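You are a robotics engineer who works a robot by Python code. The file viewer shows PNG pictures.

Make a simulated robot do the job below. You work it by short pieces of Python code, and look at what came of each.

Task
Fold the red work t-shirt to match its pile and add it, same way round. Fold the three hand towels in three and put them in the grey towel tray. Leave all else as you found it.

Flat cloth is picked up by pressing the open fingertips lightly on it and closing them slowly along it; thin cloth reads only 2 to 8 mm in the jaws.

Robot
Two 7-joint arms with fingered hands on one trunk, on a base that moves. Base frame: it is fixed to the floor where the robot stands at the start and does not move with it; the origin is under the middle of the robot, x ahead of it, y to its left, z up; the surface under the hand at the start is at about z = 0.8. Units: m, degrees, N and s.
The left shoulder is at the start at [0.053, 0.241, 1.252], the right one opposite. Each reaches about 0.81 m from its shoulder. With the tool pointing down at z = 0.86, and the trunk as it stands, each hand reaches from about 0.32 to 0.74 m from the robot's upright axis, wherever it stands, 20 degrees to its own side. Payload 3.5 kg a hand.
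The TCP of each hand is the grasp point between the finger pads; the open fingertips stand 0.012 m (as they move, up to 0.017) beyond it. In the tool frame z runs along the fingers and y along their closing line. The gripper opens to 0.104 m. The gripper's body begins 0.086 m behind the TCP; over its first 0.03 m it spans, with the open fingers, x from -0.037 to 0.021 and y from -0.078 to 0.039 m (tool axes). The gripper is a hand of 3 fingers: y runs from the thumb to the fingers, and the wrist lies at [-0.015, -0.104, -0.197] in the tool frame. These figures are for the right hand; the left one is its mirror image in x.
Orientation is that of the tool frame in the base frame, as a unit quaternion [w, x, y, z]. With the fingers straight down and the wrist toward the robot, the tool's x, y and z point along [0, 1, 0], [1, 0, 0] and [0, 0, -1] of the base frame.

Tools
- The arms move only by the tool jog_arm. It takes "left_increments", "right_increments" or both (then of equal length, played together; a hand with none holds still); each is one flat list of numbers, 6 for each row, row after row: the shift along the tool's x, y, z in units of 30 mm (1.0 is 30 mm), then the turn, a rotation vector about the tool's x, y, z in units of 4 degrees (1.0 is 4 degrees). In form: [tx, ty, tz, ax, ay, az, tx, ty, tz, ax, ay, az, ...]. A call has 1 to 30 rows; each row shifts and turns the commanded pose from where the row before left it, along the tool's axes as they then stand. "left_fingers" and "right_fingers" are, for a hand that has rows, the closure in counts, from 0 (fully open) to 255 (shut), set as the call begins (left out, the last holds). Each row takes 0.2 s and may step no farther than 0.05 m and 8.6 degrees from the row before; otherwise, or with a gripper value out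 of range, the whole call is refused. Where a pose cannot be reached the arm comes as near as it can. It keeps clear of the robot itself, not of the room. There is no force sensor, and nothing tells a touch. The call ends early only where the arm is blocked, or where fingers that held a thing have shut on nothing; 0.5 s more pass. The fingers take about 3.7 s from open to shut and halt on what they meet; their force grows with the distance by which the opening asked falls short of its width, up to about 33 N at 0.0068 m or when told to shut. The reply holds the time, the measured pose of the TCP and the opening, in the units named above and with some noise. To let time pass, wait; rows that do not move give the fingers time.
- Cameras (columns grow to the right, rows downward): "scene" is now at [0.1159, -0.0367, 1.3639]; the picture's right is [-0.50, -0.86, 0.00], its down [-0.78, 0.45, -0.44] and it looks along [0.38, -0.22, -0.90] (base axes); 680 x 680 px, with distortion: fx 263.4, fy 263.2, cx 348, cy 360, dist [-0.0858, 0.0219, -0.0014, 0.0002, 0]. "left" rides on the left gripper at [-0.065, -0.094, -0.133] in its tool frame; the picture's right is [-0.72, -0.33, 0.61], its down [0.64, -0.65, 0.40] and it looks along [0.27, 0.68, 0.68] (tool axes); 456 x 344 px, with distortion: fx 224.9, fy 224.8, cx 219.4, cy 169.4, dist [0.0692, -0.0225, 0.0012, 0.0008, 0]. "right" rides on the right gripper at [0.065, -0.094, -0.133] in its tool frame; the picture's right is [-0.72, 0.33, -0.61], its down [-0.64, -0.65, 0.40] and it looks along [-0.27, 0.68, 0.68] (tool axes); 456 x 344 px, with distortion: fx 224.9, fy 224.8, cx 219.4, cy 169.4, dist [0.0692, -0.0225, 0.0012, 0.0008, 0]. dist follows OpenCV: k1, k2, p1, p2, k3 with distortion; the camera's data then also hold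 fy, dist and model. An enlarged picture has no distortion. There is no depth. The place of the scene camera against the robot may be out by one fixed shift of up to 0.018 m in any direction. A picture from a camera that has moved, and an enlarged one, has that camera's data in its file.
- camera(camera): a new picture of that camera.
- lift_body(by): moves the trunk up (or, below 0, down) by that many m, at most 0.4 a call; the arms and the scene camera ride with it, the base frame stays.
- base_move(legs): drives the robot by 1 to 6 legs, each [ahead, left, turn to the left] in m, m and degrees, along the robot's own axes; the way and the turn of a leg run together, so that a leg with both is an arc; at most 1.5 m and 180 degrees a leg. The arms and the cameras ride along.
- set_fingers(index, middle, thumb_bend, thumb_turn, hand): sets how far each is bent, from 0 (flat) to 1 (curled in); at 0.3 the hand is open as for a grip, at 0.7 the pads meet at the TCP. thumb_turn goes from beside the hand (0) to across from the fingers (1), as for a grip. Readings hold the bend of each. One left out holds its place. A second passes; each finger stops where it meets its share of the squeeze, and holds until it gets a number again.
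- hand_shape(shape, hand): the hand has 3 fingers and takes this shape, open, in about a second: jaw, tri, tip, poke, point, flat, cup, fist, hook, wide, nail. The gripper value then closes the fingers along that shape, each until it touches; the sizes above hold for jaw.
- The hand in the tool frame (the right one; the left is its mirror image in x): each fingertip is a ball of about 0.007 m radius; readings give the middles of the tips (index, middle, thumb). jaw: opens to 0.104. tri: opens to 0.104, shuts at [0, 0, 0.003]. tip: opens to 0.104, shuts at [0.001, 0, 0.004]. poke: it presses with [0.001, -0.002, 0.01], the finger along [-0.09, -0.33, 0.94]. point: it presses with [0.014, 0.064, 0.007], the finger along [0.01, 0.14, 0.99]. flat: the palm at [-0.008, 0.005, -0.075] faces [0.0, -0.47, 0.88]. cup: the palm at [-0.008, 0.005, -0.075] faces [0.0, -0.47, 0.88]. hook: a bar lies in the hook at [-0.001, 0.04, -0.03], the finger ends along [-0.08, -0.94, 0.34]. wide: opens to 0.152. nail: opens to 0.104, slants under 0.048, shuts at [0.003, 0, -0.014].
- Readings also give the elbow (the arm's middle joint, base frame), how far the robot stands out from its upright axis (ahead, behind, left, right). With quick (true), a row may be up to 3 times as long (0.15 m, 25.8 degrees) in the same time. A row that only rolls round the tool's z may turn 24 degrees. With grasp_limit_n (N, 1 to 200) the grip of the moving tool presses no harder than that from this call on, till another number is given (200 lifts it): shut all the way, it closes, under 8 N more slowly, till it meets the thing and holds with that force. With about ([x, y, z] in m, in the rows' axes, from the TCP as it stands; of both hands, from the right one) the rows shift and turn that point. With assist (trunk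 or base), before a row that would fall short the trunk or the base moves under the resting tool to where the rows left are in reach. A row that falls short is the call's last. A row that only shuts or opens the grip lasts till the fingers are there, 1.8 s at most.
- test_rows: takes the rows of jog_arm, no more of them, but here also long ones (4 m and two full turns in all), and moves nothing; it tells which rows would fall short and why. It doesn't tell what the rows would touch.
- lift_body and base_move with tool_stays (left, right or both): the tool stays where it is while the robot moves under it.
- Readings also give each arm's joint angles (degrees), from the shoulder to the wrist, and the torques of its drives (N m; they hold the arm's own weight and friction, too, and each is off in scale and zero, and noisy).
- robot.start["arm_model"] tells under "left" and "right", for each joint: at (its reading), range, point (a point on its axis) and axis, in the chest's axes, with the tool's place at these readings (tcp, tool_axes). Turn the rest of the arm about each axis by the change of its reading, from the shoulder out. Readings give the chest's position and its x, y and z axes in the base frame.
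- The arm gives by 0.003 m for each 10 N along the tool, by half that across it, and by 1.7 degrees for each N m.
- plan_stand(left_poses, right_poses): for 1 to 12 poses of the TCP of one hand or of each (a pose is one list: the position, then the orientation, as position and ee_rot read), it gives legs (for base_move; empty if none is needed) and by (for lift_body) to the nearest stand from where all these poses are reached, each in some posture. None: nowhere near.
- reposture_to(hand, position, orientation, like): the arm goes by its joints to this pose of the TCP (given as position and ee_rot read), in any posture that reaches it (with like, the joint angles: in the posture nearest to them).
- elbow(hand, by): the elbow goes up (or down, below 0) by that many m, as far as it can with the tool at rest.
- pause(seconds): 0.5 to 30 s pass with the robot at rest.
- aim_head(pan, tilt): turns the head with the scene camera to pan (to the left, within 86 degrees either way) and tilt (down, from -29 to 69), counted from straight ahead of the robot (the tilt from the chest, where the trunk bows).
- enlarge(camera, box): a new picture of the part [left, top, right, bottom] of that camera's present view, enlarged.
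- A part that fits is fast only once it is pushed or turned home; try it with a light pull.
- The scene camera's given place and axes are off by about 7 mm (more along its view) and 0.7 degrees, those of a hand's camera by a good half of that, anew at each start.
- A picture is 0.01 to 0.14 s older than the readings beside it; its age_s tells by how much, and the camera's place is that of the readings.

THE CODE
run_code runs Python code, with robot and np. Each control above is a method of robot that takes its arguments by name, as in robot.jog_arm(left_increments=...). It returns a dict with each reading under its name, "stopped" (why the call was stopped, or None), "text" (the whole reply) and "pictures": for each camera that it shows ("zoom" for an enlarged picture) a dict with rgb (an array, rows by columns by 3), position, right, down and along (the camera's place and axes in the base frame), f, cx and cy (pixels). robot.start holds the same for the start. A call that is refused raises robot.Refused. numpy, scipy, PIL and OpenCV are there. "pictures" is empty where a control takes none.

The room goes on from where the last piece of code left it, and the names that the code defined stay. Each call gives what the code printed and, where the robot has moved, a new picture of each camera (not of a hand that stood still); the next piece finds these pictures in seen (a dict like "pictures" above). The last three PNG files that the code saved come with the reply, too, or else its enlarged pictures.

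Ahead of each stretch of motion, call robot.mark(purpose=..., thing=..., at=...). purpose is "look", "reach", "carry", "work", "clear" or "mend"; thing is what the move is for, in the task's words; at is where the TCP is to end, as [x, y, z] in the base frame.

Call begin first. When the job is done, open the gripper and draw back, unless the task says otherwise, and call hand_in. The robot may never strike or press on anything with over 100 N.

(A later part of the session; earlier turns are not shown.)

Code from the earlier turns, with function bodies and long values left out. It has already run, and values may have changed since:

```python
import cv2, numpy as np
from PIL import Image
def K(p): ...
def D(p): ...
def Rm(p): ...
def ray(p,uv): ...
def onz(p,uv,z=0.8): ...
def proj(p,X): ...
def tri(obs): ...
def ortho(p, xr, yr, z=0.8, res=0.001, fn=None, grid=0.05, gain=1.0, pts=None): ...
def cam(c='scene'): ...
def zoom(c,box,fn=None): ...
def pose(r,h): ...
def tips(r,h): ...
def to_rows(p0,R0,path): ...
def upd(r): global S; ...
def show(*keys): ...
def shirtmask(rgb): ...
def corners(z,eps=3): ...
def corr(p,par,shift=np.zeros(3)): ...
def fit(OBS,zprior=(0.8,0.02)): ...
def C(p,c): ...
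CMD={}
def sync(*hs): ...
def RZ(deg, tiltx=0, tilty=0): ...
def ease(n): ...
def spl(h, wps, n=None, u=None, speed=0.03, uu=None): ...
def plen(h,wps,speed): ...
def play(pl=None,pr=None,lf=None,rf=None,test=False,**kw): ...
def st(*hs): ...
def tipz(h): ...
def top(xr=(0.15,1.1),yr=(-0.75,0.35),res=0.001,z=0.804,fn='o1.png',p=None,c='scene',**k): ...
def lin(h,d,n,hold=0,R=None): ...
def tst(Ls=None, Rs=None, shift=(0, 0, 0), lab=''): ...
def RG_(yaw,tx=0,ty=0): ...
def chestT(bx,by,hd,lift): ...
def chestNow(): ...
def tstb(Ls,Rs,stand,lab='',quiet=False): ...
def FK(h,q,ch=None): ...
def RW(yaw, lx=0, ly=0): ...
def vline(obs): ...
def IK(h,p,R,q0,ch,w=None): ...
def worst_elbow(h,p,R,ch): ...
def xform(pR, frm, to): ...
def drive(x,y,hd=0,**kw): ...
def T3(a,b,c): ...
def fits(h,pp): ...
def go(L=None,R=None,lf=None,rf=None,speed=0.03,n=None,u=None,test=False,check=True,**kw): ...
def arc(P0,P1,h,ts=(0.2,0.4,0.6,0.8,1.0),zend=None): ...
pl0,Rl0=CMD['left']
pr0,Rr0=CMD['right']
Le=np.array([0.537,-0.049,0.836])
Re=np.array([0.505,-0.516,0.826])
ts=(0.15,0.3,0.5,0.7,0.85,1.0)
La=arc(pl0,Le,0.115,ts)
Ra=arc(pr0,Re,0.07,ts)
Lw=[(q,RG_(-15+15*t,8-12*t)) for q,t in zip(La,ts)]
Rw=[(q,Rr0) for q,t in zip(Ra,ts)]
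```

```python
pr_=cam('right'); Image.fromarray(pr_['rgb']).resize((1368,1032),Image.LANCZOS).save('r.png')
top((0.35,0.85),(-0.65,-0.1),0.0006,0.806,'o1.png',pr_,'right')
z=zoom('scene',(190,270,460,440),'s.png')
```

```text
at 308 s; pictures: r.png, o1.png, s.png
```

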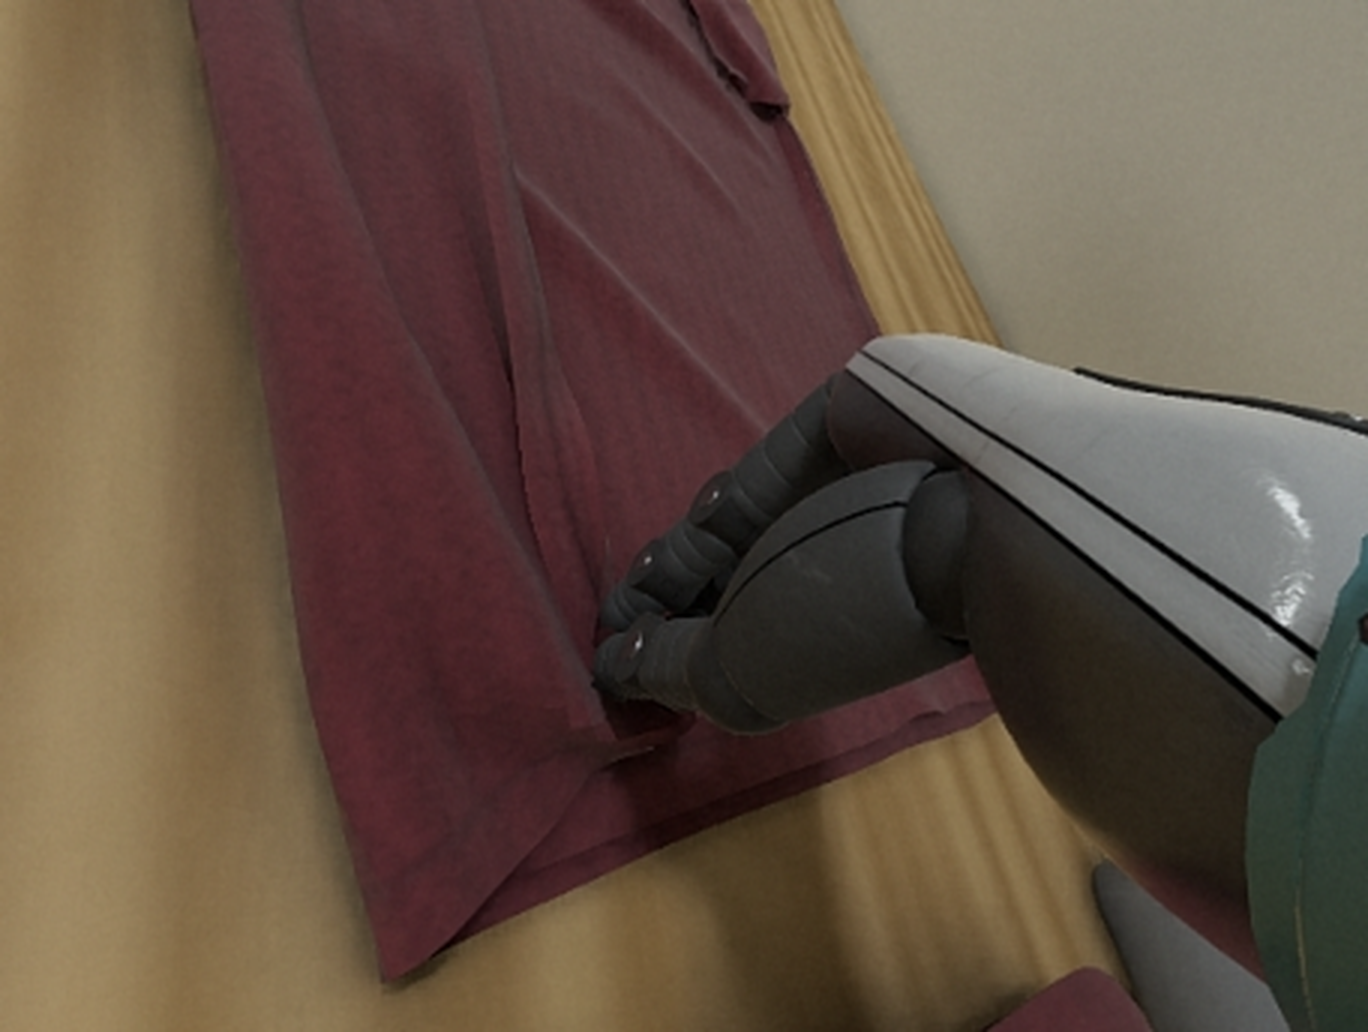

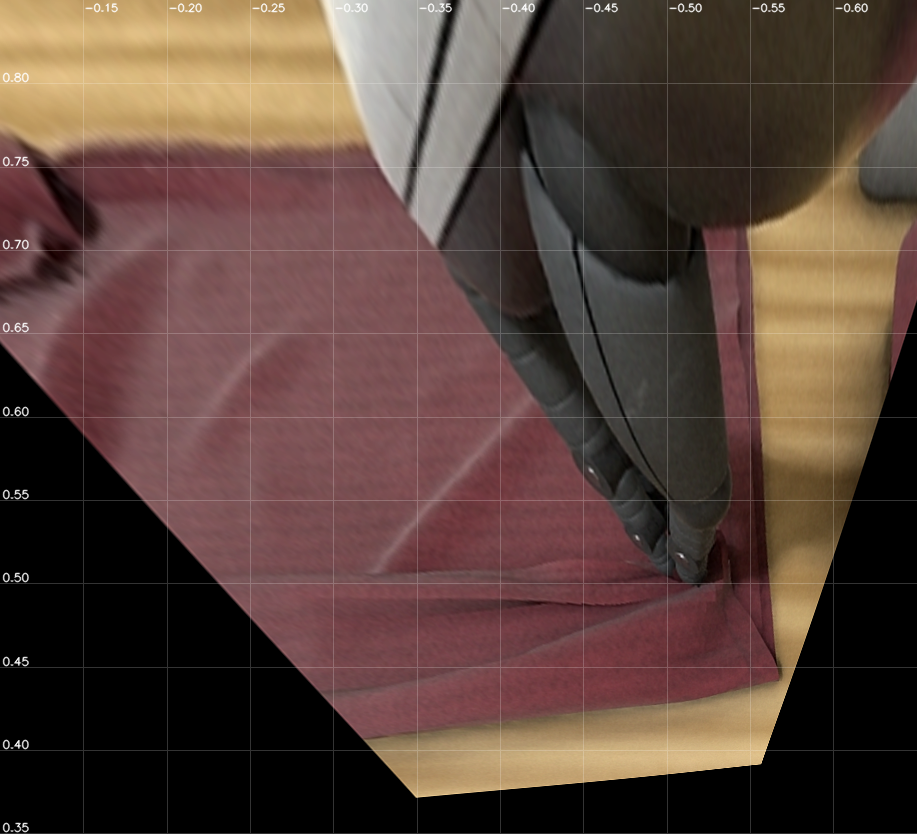

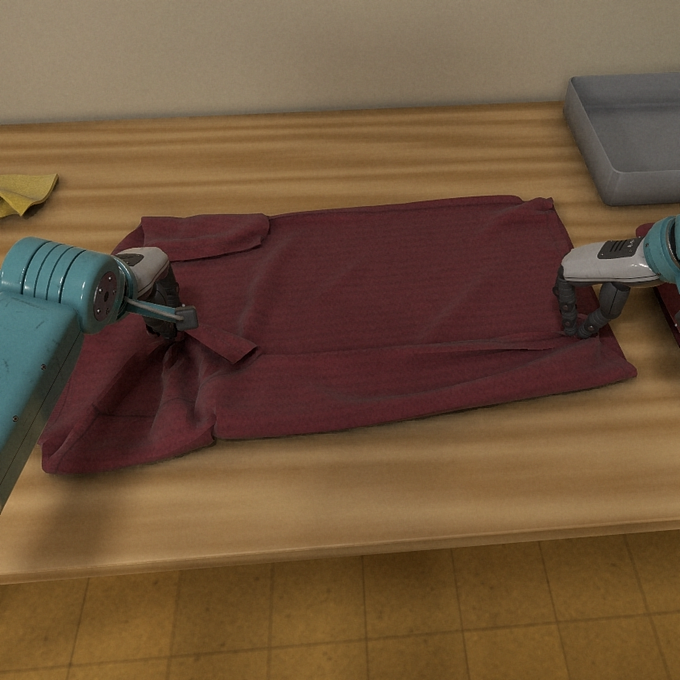

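```python
pl0,Rl0=CMD['left']; pr0,Rr0=CMD['right']
robot.mark(purpose='work',thing='red work t-shirt (set the near crease)',at=[0.515,-0.045,0.834])
L=[((0.520,-0.046,0.868),Rl0),((0.505,-0.043,0.868),Rl0),((0.515,-0.045,0.834),Rl0)]
R=[((0.478,-0.522,0.858),Rr0),((0.452,-0.526,0.858),Rr0),((0.458,-0.526,0.825),Rr0)]
go(L=L,R=R,n=7,u=[0,0.36,0.62,1])
st()
top((0.25,0.9),(-0.7,0.25),0.0008,0.808,'o1.png')
```

```text
TEST: every row is in reach
["left joints allow a turn about the tool's z of: [70.0, -80.0]", "right joints allow a turn about the tool's z of: [0.0, -40.0]"]
left pos [ 0.5149 -0.0443  0.8347] err mm [-0.1  0.7  0.7] rot err [-0.   0.2 -0.2] w 0.0 bend [0.69, 0.71, 0.7, 1.0]
   tips [[0.5232, -0.0512, 0.8301], [0.5196, -0.0334, 0.8315], [0.5073, -0.0442, 0.8299]]
   q [35.7, 13.4, -21.2, 72.8, 9.5, -56.8, 18.1] tau [8.44, -0.31, 2.15, 4.79, -0.03, 0.56, 0.14]
right pos [ 0.4568 -0.526   0.8251] err mm [-1.2  0.   0.1] rot err [ 0.1 -0.1 -0. ] w 0.0 bend [0.7, 0.7, 0.7, 1.0]
   tips [[0.4546, -0.5194, 0.8208], [0.4692, -0.5307, 0.819], [0.4506, -0.533, 0.8204]]
   q [68.0, 44.8, -90.4, 66.7, 109.7, -32.4, -46.9] tau [10.14, 2.83, 5.16, 1.5, 0.1, 0.31, 0.03]
at 310 s; pictures: scene, right, left, o1.png
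```

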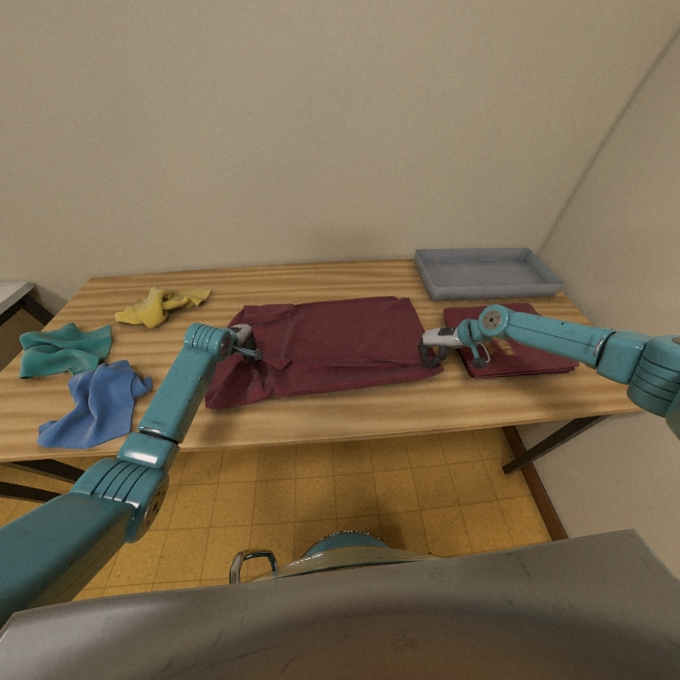

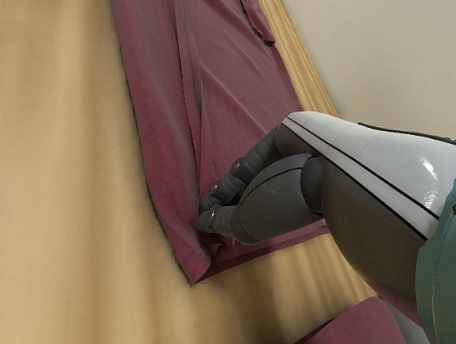

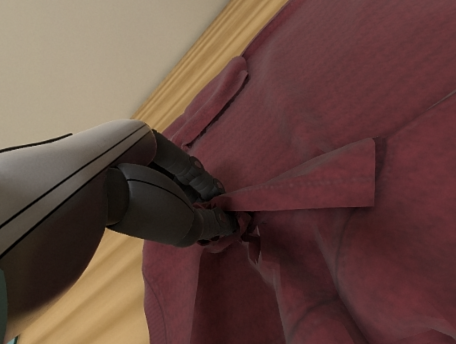

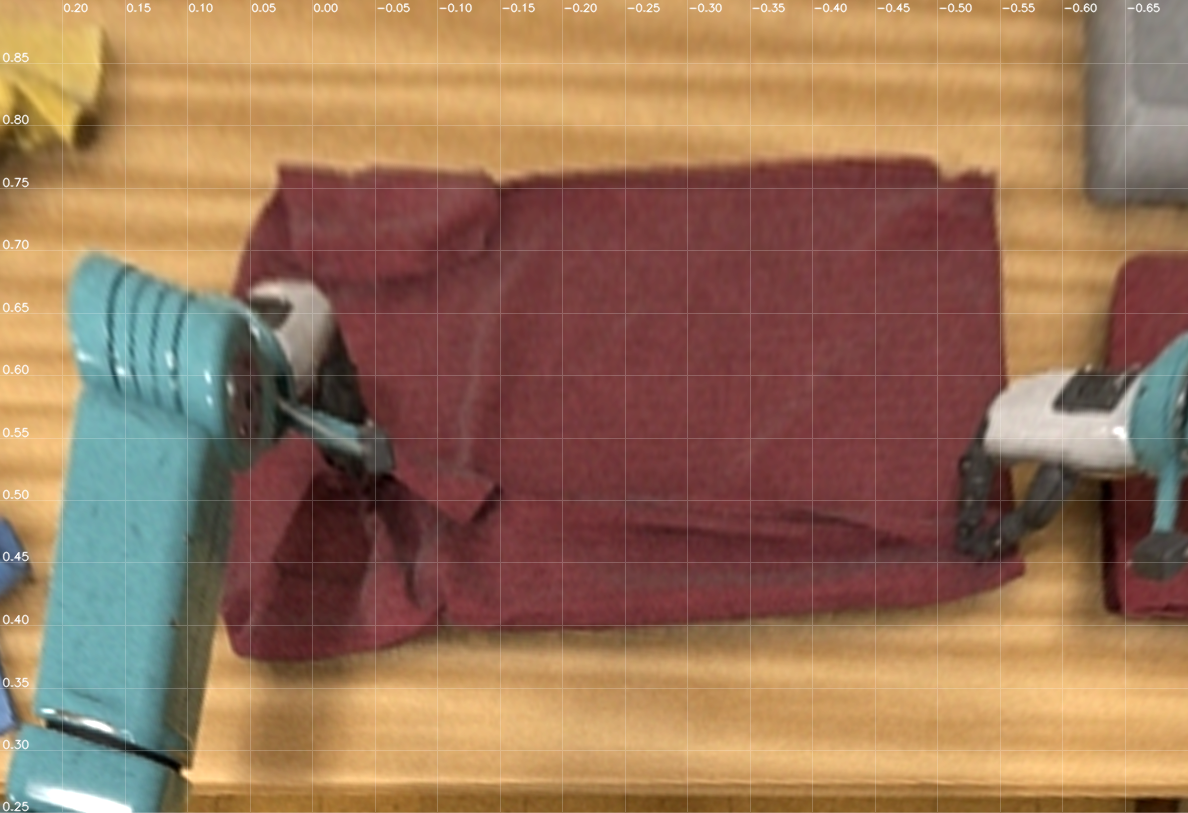

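```python
robot.mark(purpose='reach',thing='red work t-shirt (far side)',at=[0.515,-0.045,0.834])
drive(0.02,-0.275,0,tool_stays='both')
r=upd(robot.lift_body(by=-0.13,tool_stays='both')); sync(); print(r['text'])
st()
top((0.25,0.9),(-0.7,0.25),0.0008,0.808,'o1.png')
```

```text
stand [0.0228, -0.2713, 0.1]
time_s: 315.7
left_position: [0.5163, -0.0405, 0.8354]
left_ee_rot: [0.034, 0.703, 0.709, 0.035]
left_grip_width: 0.0
left_shape: jaw
left_bend: [0.69, 0.71, 0.7, 1.0]
left_fingertips: [[-0.0069, 0.0078, 0.0054], [0.0109, 0.0044, 0.0037], [0.0001, -0.008, 0.0041]]
left_joint angles: [23.8, 23.6, -12.8, 130.4, 12.8, -94.4, 24.6]
left_joint torques: [5.07, 1.16, 2.49, 3.72, -0.11, 0.53, 0.13]
left_elbow: [0.198, 0.082, 0.852]
right_position: [0.4621, -0.5233, 0.8263]
right_ee_rot: [0.005, 0.336, 0.942, 0.013]
right_grip_width: 0.0
right_shape: jaw
right_bend: [0.7, 0.7, 0.7, 1.0]
right_fingertips: [[0.0059, 0.0036, 0.0044], [-0.0125, 0.0041, 0.0062], [0.0003, -0.0095, 0.0044]]
right_joint angles: [86.2, 77.6, -93.9, 124.3, 78.3, -37.8, -3.1]
right_joint torques: [4.61, 1.18, 6.05, 1.3, 0.04, 0.51, -0.05]
right_elbow: [0.206, -0.8021, 1.093]
trunk travel left (down, up): [-0.217, 0.538]
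robot x, y, heading: [0.0229, -0.2713, 0.1]
stands out: [0.54, 0.24, 0.42, 0.6]
chest position: [0.095, -0.2735, 1.1234]
chest axes: [[0.9791, 0.0049, -0.2031], [-0.005, 1.0, 0.0], [0.2031, 0.001, 0.9792]]
head pan, tilt: [-5.1, 52.0]
left pos [ 0.5163 -0.0405  0.8354] err mm [0. 0. 0.] rot err [0. 0. 0.] w 0.0 bend [0.69, 0.71, 0.7, 1.0]
   tips [[0.5246, -0.0473, 0.8308], [0.5209, -0.0296, 0.8322], [0.5087, -0.0405, 0.8305]]
   q [23.8, 23.6, -12.8, 130.4, 12.8, -94.4, 24.6] tau [5.07, 1.16, 2.49, 3.72, -0.11, 0.53, 0.13]
right pos [ 0.4621 -0.5233  0.8263] err mm [0. 0. 0.] rot err [0. 0. 0.] w 0.0 bend [0.7, 0.7, 0.7, 1.0]
   tips [[0.4599, -0.5167, 0.822], [0.4745, -0.5279, 0.8202], [0.4559, -0.5304, 0.8216]]
   q [86.2, 77.6, -93.9, 124.3, 78.3, -37.8, -3.1] tau [4.61, 1.18, 6.05, 1.3, 0.04, 0.51, -0.05]
at 316 s; pictures: scene, right, left, o1.png
```

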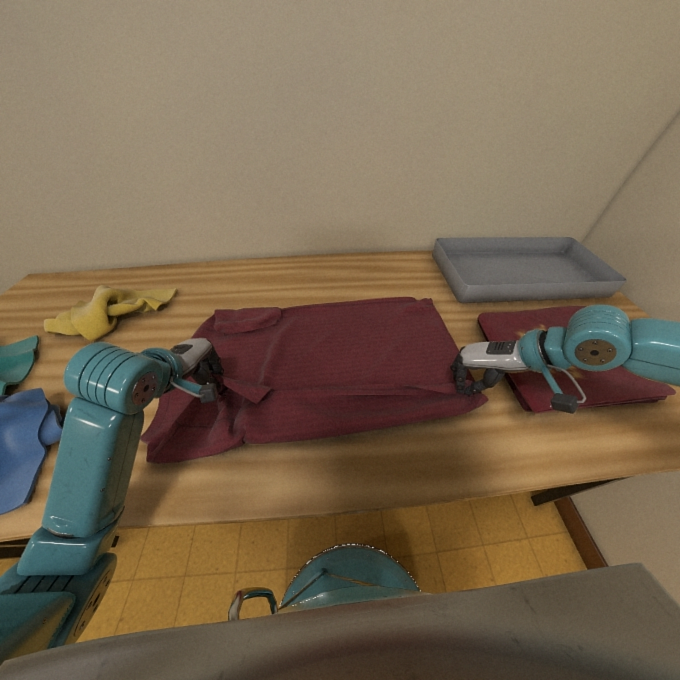

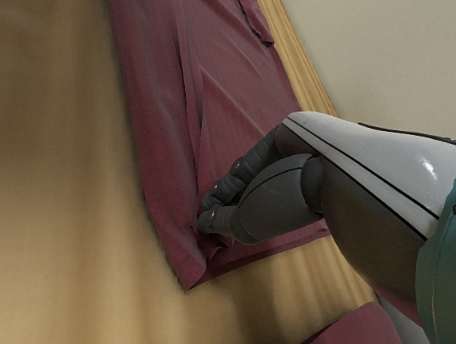

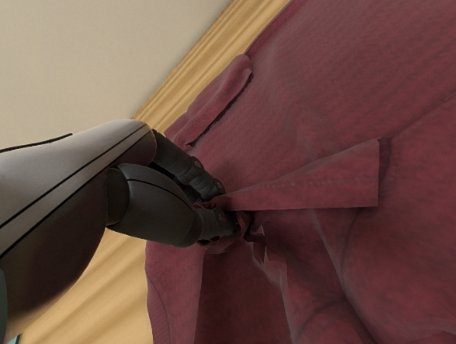

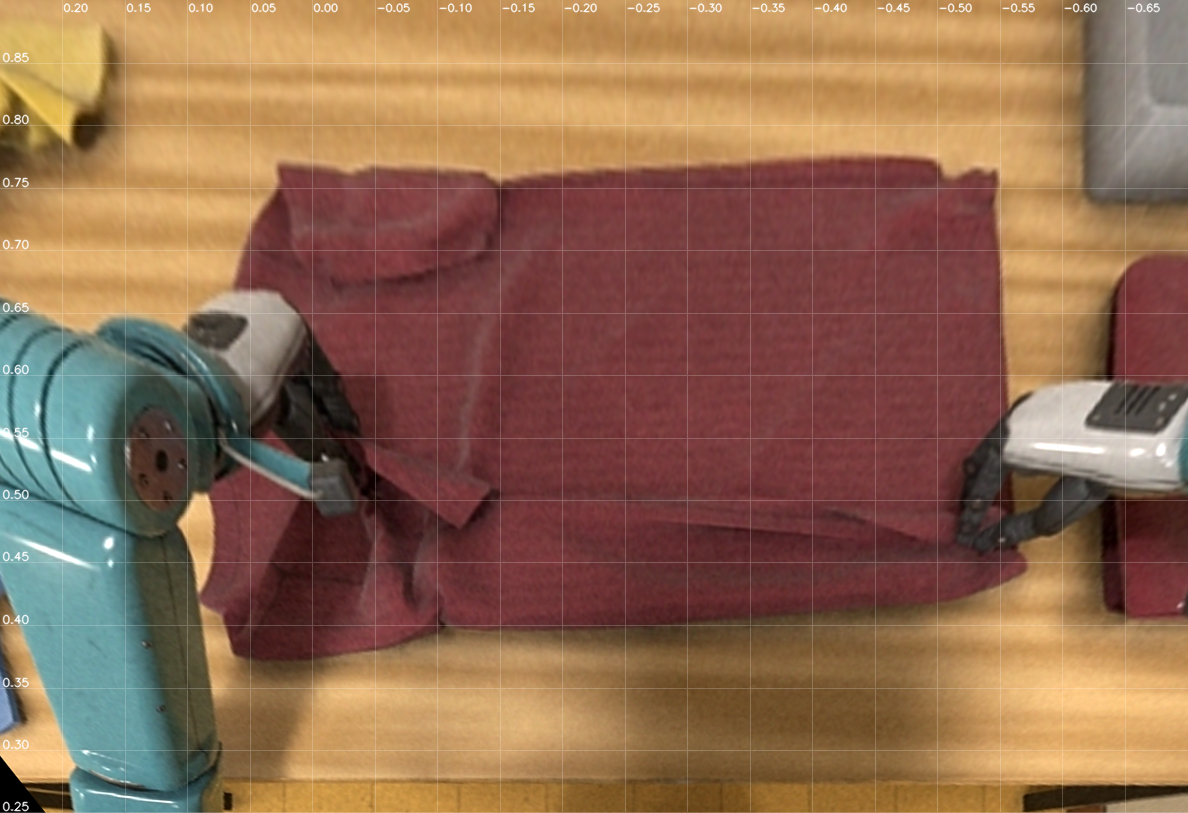

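```python
pl0,Rl0=CMD['left']; pr0,Rr0=CMD['right']
robot.mark(purpose='clear',thing='red work t-shirt (near flap)',at=[0.64,-0.04,0.875])
Rl1=RG_(0,-4)
L=[((0.530,-0.041,0.829),Rl1),((0.545,-0.042,0.826),Rl1),((0.60,-0.045,0.824),Rl1),((0.635,-0.045,0.835),RG_(0,-2)),((0.655,-0.04,0.885),RG_(0))]
R=[((0.478,-0.524,0.824),RG_(48)),((0.490,-0.524,0.8225),RG_(45)),((0.545,-0.524,0.822),RG_(40)),((0.60,-0.52,0.84),RG_(35)),((0.70,-0.50,0.875),RG_(25))]
go(L=L,R=R,lf=160,rf=170,n=18,u=[0,0.18,0.36,0.62,0.78,1])
st()
top((0.25,0.9),(-0.7,0.25),0.0008,0.808,'o1.png')
```

```text
TEST: every row is in reach
["left joints allow a turn about the tool's z of: [100.0, -110.0]", "right joints allow a turn about the tool's z of: [110.0, -50.0]"]
left pos [ 0.655  -0.0404  0.8834] err mm [ 0.  -0.4 -1.6] rot err [-0.2 -0.1  0.2] w 0.0403 bend [0.55, 0.55, 0.54, 1.0]
   tips [[0.6819, -0.0472, 0.8804], [0.6822, -0.0294, 0.8795], [0.6273, -0.0403, 0.8791]]
   q [53.2, 16.7, -16.1, 95.4, 17.1, -93.2, 16.7] tau [9.48, 1.09, 2.75, 4.15, 0.07, 0.49, 0.09]
right pos [ 0.6999 -0.4994  0.8738] err mm [-0.1  0.6 -1.2] rot err [ 0.2  0.3 -0. ] w 0.034 bend [0.57, 0.56, 0.58, 1.0]
   tips [[0.7191, -0.4833, 0.8704], [0.7279, -0.4993, 0.8701], [0.677, -0.5105, 0.8701]]
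   q [94.4, 41.3, -87.3, 74.6, 78.5, -48.6, 11.4] tau [12.1, 0.72, 7.05, 1.11, -0.08, 0.63, 0.02]
at 320 s; pictures: scene, right, left, o1.png
```

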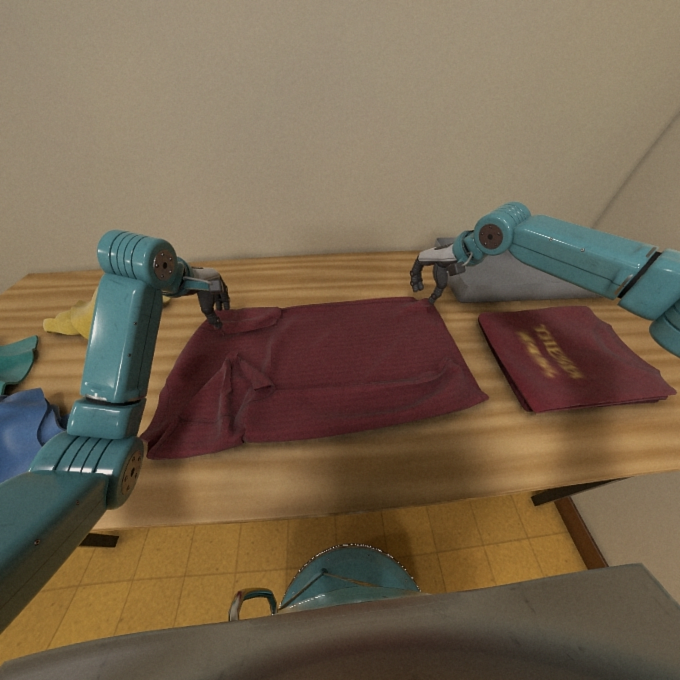

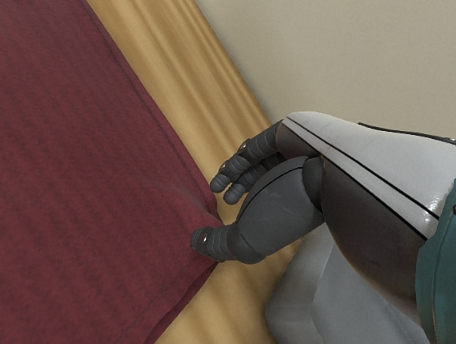

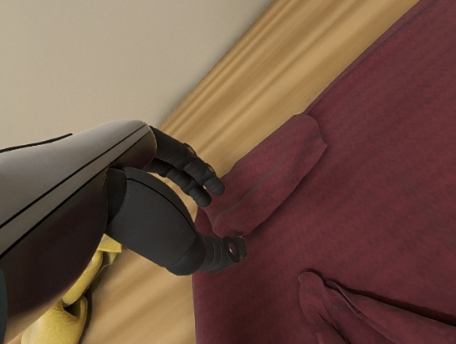

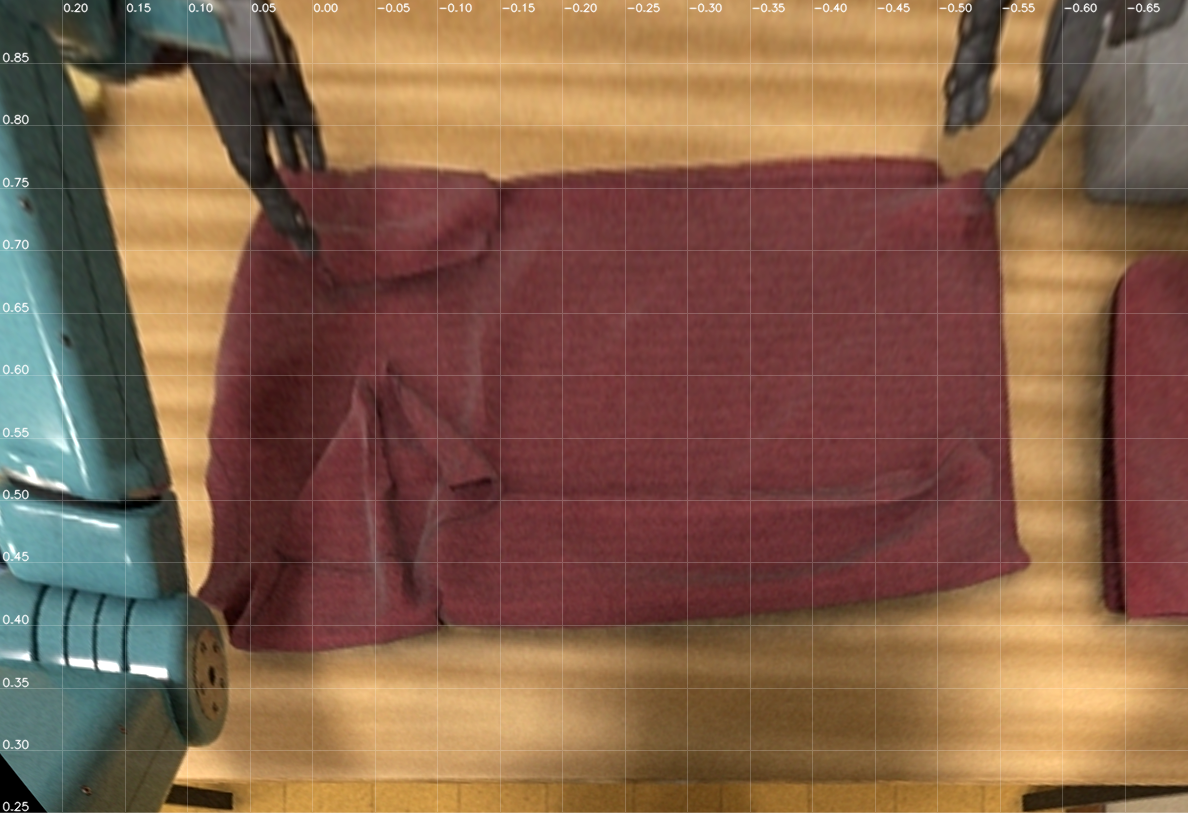

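```python
z=zoom('left',(170,90,350,260),'l.png'); Image.fromarray(z['rgb']).resize((1140,860),Image.LANCZOS).save('l.png')
z=zoom('scene',(195,280,305,360),'s.png')
pl_=cam('left'); pr_=cam('right')
a=top((0.62,0.85),(-0.2,0.1),0.0005,0.812,'o1.png',pl_,'left')
b=top((0.62,0.85),(-0.65,-0.35),0.0005,0.806,'o2.png',pr_,'right')
A=Image.open('o1.png');B=Image.open('o2.png'); W=Image.new('RGB',(A.width+B.width,A.height)); W.paste(A,(0,0)); W.paste(B,(A.width,0)); W.save('o1.png')
Image.open('l.png').save('l.png'); Image.open('s.png').save('s.png'); W.save('o1.png')
```

```text
at 320 s; pictures: l.png, s.png, o1.png
```

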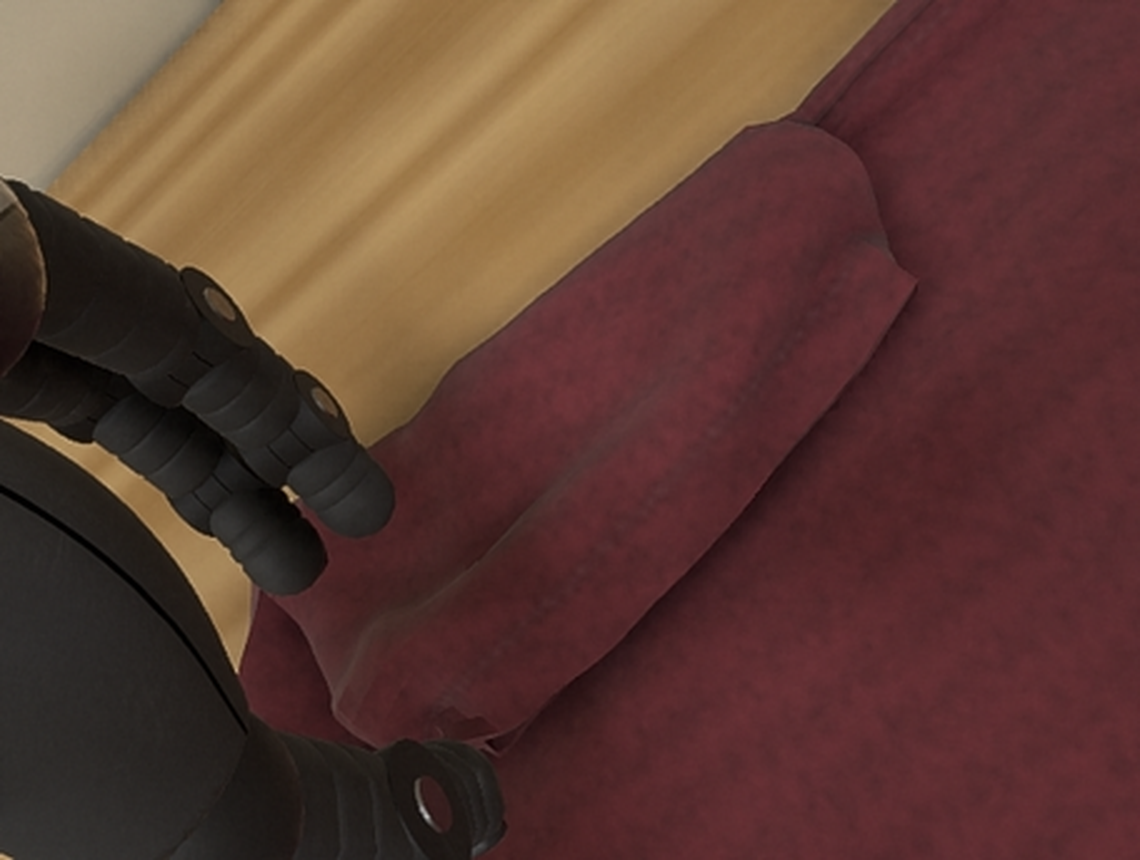

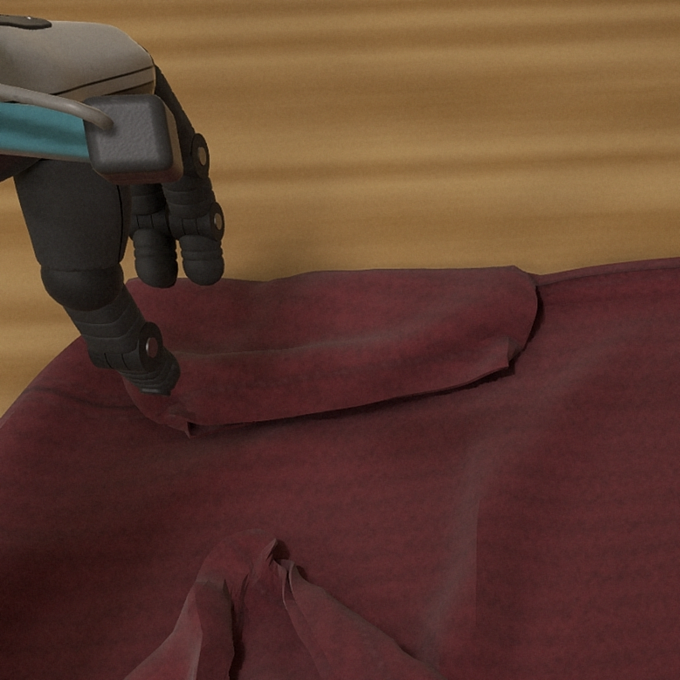

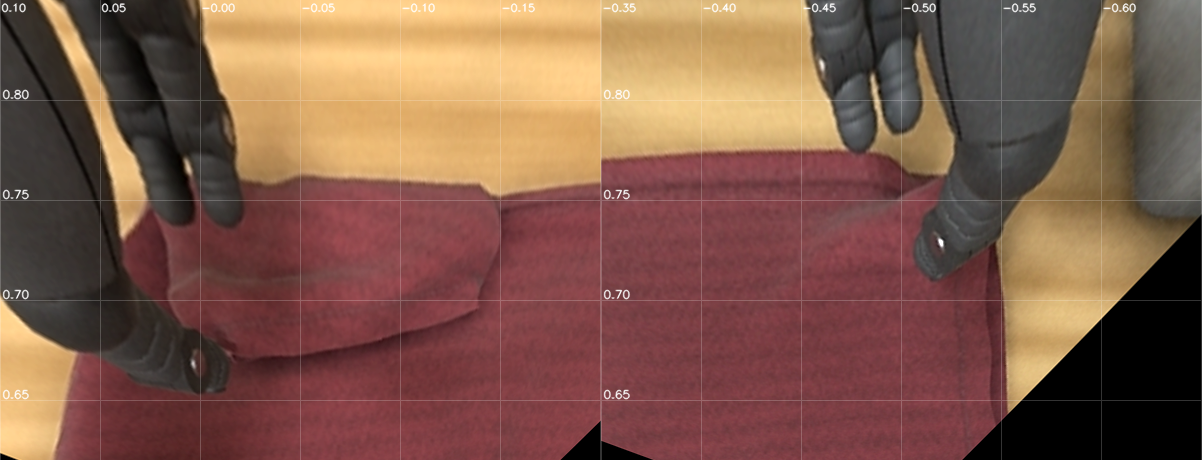

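```python
Rl=RG_(6,1.5); Rr=RG_(3,4)
robot.mark(purpose='reach',thing='red work t-shirt (far sleeve and hem corner)',at=[0.677,-0.037,0.8175])
L=[((0.675,-0.037,0.845),Rl),((0.677,-0.037,0.8175),Rl)]
R=[((0.750,-0.516,0.845),RG_(6,3)),((0.757,-0.518,0.8125),Rr)]
go(L=L,R=R,lf=172,rf=170,n=7,u=[0,0.6,1])
st()
def hz(boxl=(150,120,320,280),boxr=(136,120,306,280),fn='h.png'):
    a=zoom('left',boxl)['rgb']; b=zoom('right',boxr)['rgb']
    im=Image.fromarray(np.hstack([a,b])); im=im.resize((int(im.width*1.6),int(im.height*1.6)),Image.LANCZOS)
    arr=np.clip((np.asarray(im)/255.)**0.8*255,0,255).astype(np.uint8); Image.fromarray(arr).save(fn)
hz()
```

```text
TEST: every row is in reach
["left joints allow a turn about the tool's z of: [80.0, -90.0]", "right joints allow a turn about the tool's z of: [50.0, -20.0]"]
left pos [ 0.6768 -0.0371  0.8165] err mm [-0.2 -0.1 -1. ] rot err [-0.1  0.1  0.1] w 0.0344 bend [0.57, 0.57, 0.57, 1.0]
   tips [[0.7018, -0.0408, 0.8124], [0.6998, -0.0233, 0.8123], [0.6521, -0.0398, 0.8133]]
   q [51.1, 14.1, -18.0, 84.0, 10.9, -83.1, 20.8] tau [9.11, -0.13, 2.38, 4.64, 0.02, 0.4, 0.12]
right pos [ 0.7568 -0.5177  0.8129] err mm [-0.2  0.3  0.4] rot err [-0.3  0.1 -0.3] w 0.0342 bend [0.57, 0.57, 0.58, 1.0]
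   tips [[0.7803, -0.5098, 0.808], [0.7813, -0.5279, 0.8078], [0.7313, -0.5196, 0.8108]]
   q [91.1, 25.1, -90.7, 46.3, 72.3, -47.1, 25.4] tau [11.43, 0.1, 3.62, 1.13, -0.02, 0.3, 0.05]
at 322 s; pictures: scene, right, left, h.png
```

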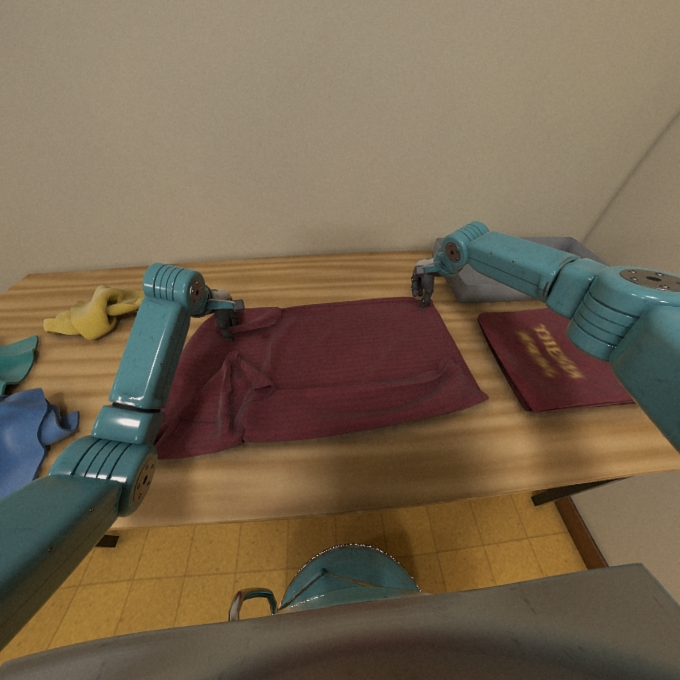

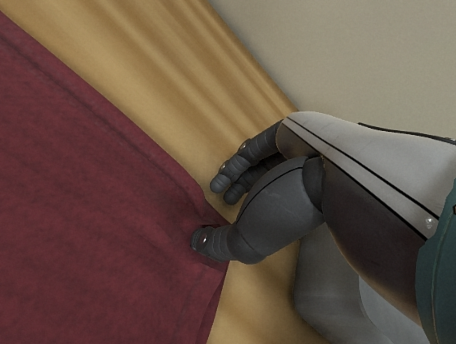

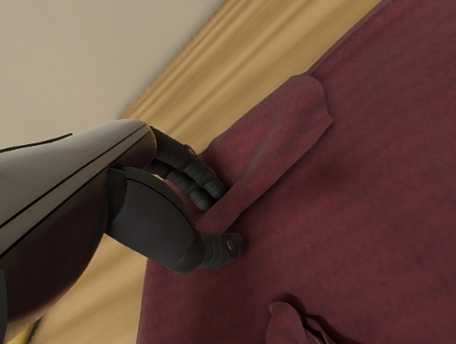

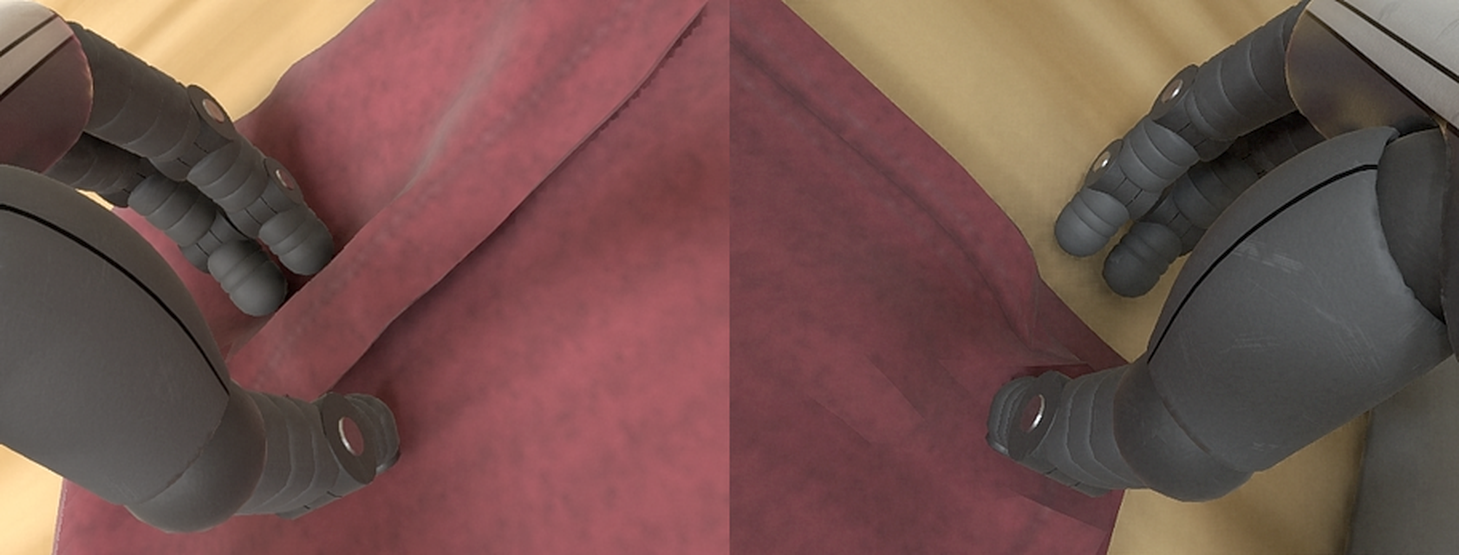

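```python
robot.mark(purpose='work',thing='red work t-shirt (pinch far sleeve and hem corner)',at=[0.69,-0.036,0.819])
dl=Rl.apply([0,1,0])*0.015; dl[2]=0.002
dr=-Rr.apply([0,1,0])*0.013; dr[2]=0.0005
play(pl=lin('left',dl,6,3,R=RG_(6,4)),pr=lin('right',dr,6,3),lf=255,rf=255)
st()
go(L=[((0.685,-0.036,0.85),RG_(6,4))],R=[((0.742,-0.519,0.838),RG_(3,2))],n=3)
hz(); st()
```

```text
["left joints allow a turn about the tool's z of: [70.0, -70.0]", "right joints allow a turn about the tool's z of: [60.0, -30.0]"]
left pos [ 0.692  -0.0354  0.8185] err mm [ 0.1  0.  -1. ] rot err [-0.2  0.2  0.2] w 0.0 bend [0.68, 0.71, 0.7, 1.0]
   tips [[0.6957, -0.043, 0.8125], [0.6909, -0.0244, 0.8149], [0.6826, -0.0368, 0.816]]
   q [55.8, 12.9, -18.1, 76.4, 12.0, -82.8, 19.1] tau [10.36, -0.61, 2.22, 4.37, 0.04, 0.48, 0.1]
right pos [ 0.7433 -0.5185  0.8135] err mm [-0.7  0.2  0.5] rot err [0.1 0.2 0.1] w 0.0 bend [0.69, 0.72, 0.7, 1.0]
   tips [[0.7462, -0.5119, 0.8096], [0.7425, -0.5303, 0.8101], [0.735, -0.5179, 0.8097]]
   q [91.4, 28.7, -91.5, 53.7, 69.6, -48.4, 30.7] tau [11.58, 0.95, 4.3, 0.69, -0.08, 0.25, 0.0]
TEST: every row is in reach
["left joints allow a turn about the tool's z of: [80.0, -80.0]", "right joints allow a turn about the tool's z of: [60.0, -40.0]"]
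left pos [ 0.6855 -0.0362  0.849 ] err mm [ 0.5 -0.2 -1. ] rot err [-0.2  0.2  0.2] w 0.0 bend [0.68, 0.71, 0.7, 1.0]
   tips [[0.6892, -0.0413, 0.8439], [0.6844, -0.0252, 0.8454], [0.6761, -0.0376, 0.8465]]
   q [57.2, 13.3, -17.5, 80.7, 12.6, -88.3, 19.3] tau [10.27, -0.16, 2.19, 4.19, 0.07, 0.45, 0.07]
right pos [ 0.7413 -0.5188  0.8368] err mm [-0.7  0.2 -1.2] rot err [ 0.2 -0.1  0.2] w 0.0 bend [0.69, 0.72, 0.7, 1.0]
   tips [[0.7443, -0.5123, 0.8329], [0.7406, -0.5306, 0.8334], [0.7331, -0.5182, 0.8327]]
   q [93.4, 31.7, -91.3, 60.0, 66.6, -49.9, 34.7] tau [13.22, 0.42, 6.19, 0.77, -0.07, 0.33, -0.06]
at 325 s; pictures: scene, right, left, h.png
```

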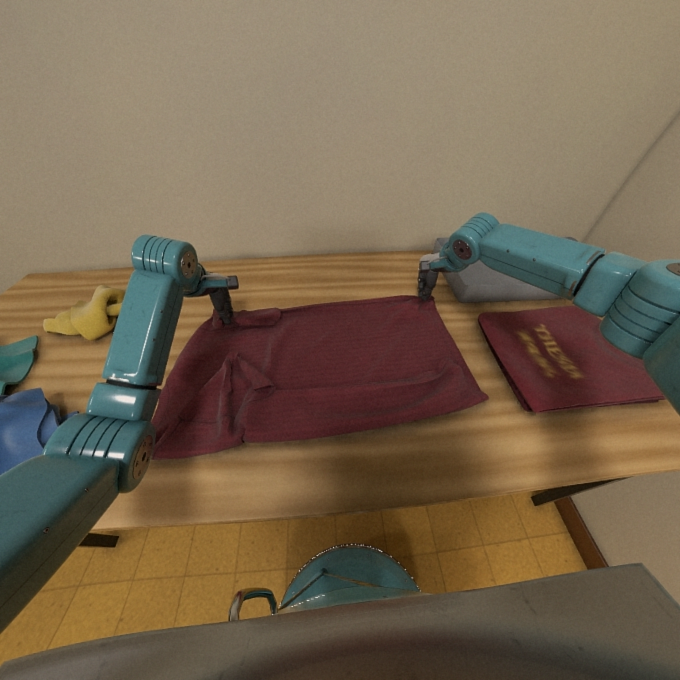

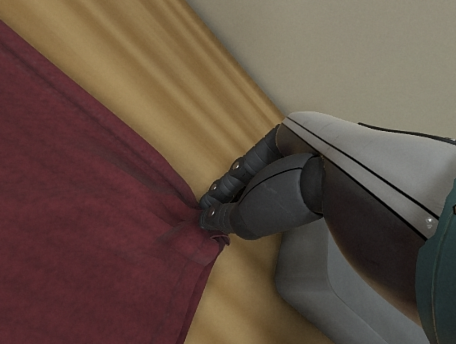

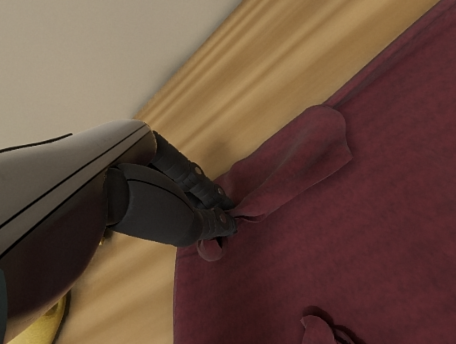

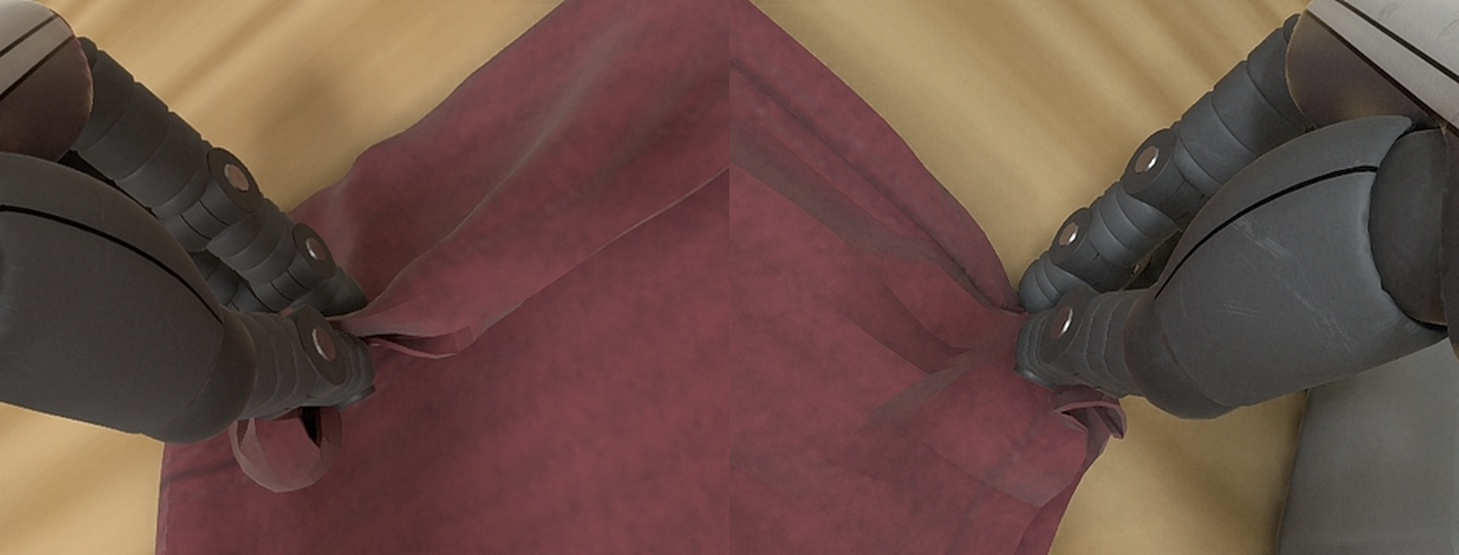

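```python
robot.mark(purpose='work',thing='red work t-shirt (fold far side in)',at=[0.525,-0.05,0.845])
L=[((0.695,-0.034,0.905),RG_(6,4)),((0.66,-0.036,0.945),RG_(5,4)),((0.585,-0.042,0.92),RG_(4,6)),((0.538,-0.047,0.872),RG_(4,7)),((0.527,-0.048,0.845),RG_(4,7))]
R=[((0.735,-0.521,0.850),RG_(3,2)),((0.705,-0.523,0.862),RG_(3,3)),((0.675,-0.525,0.855),RG_(3,5)),((0.656,-0.526,0.840),RG_(3,6)),((0.652,-0.526,0.828),RG_(3,6))]
go(L=L,R=R,n=13,u=[0,0.2,0.4,0.66,0.88,1])
st()
top((0.25,0.9),(-0.7,0.25),0.0008,0.808,'o1.png')
```

```text
TEST: every row is in reach
["left joints allow a turn about the tool's z of: [220.0, -10.0]", "right joints allow a turn about the tool's z of: [100.0, -80.0]"]
left pos [ 0.5269 -0.0478  0.8442] err mm [-0.1  0.2 -0.8] rot err [ 0.3 -0.1 -0.1] w 0.0 bend [0.68, 0.72, 0.7, 1.0]
   tips [[0.5302, -0.0531, 0.839], [0.5259, -0.0368, 0.8406], [0.5173, -0.0489, 0.8423]]
   q [35.3, 18.2, -13.8, 121.2, 14.6, -109.0, 24.8] tau [7.1, 0.5, 2.05, 3.56, 0.02, 0.28, 0.07]
right pos [ 0.6516 -0.526   0.8274] err mm [-0.4  0.  -0.6] rot err [-0.1  0.3 -0. ] w 0.0 bend [0.69, 0.72, 0.7, 1.0]
   tips [[0.6544, -0.5194, 0.8234], [0.6508, -0.5378, 0.824], [0.6432, -0.5254, 0.8238]]
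   q [93.1, 46.3, -93.6, 88.0, 60.1, -56.2, 49.2] tau [10.37, 0.5, 6.99, 0.83, -0.22, 0.35, 0.05]
at 329 s; pictures: scene, right, left, o1.png
```

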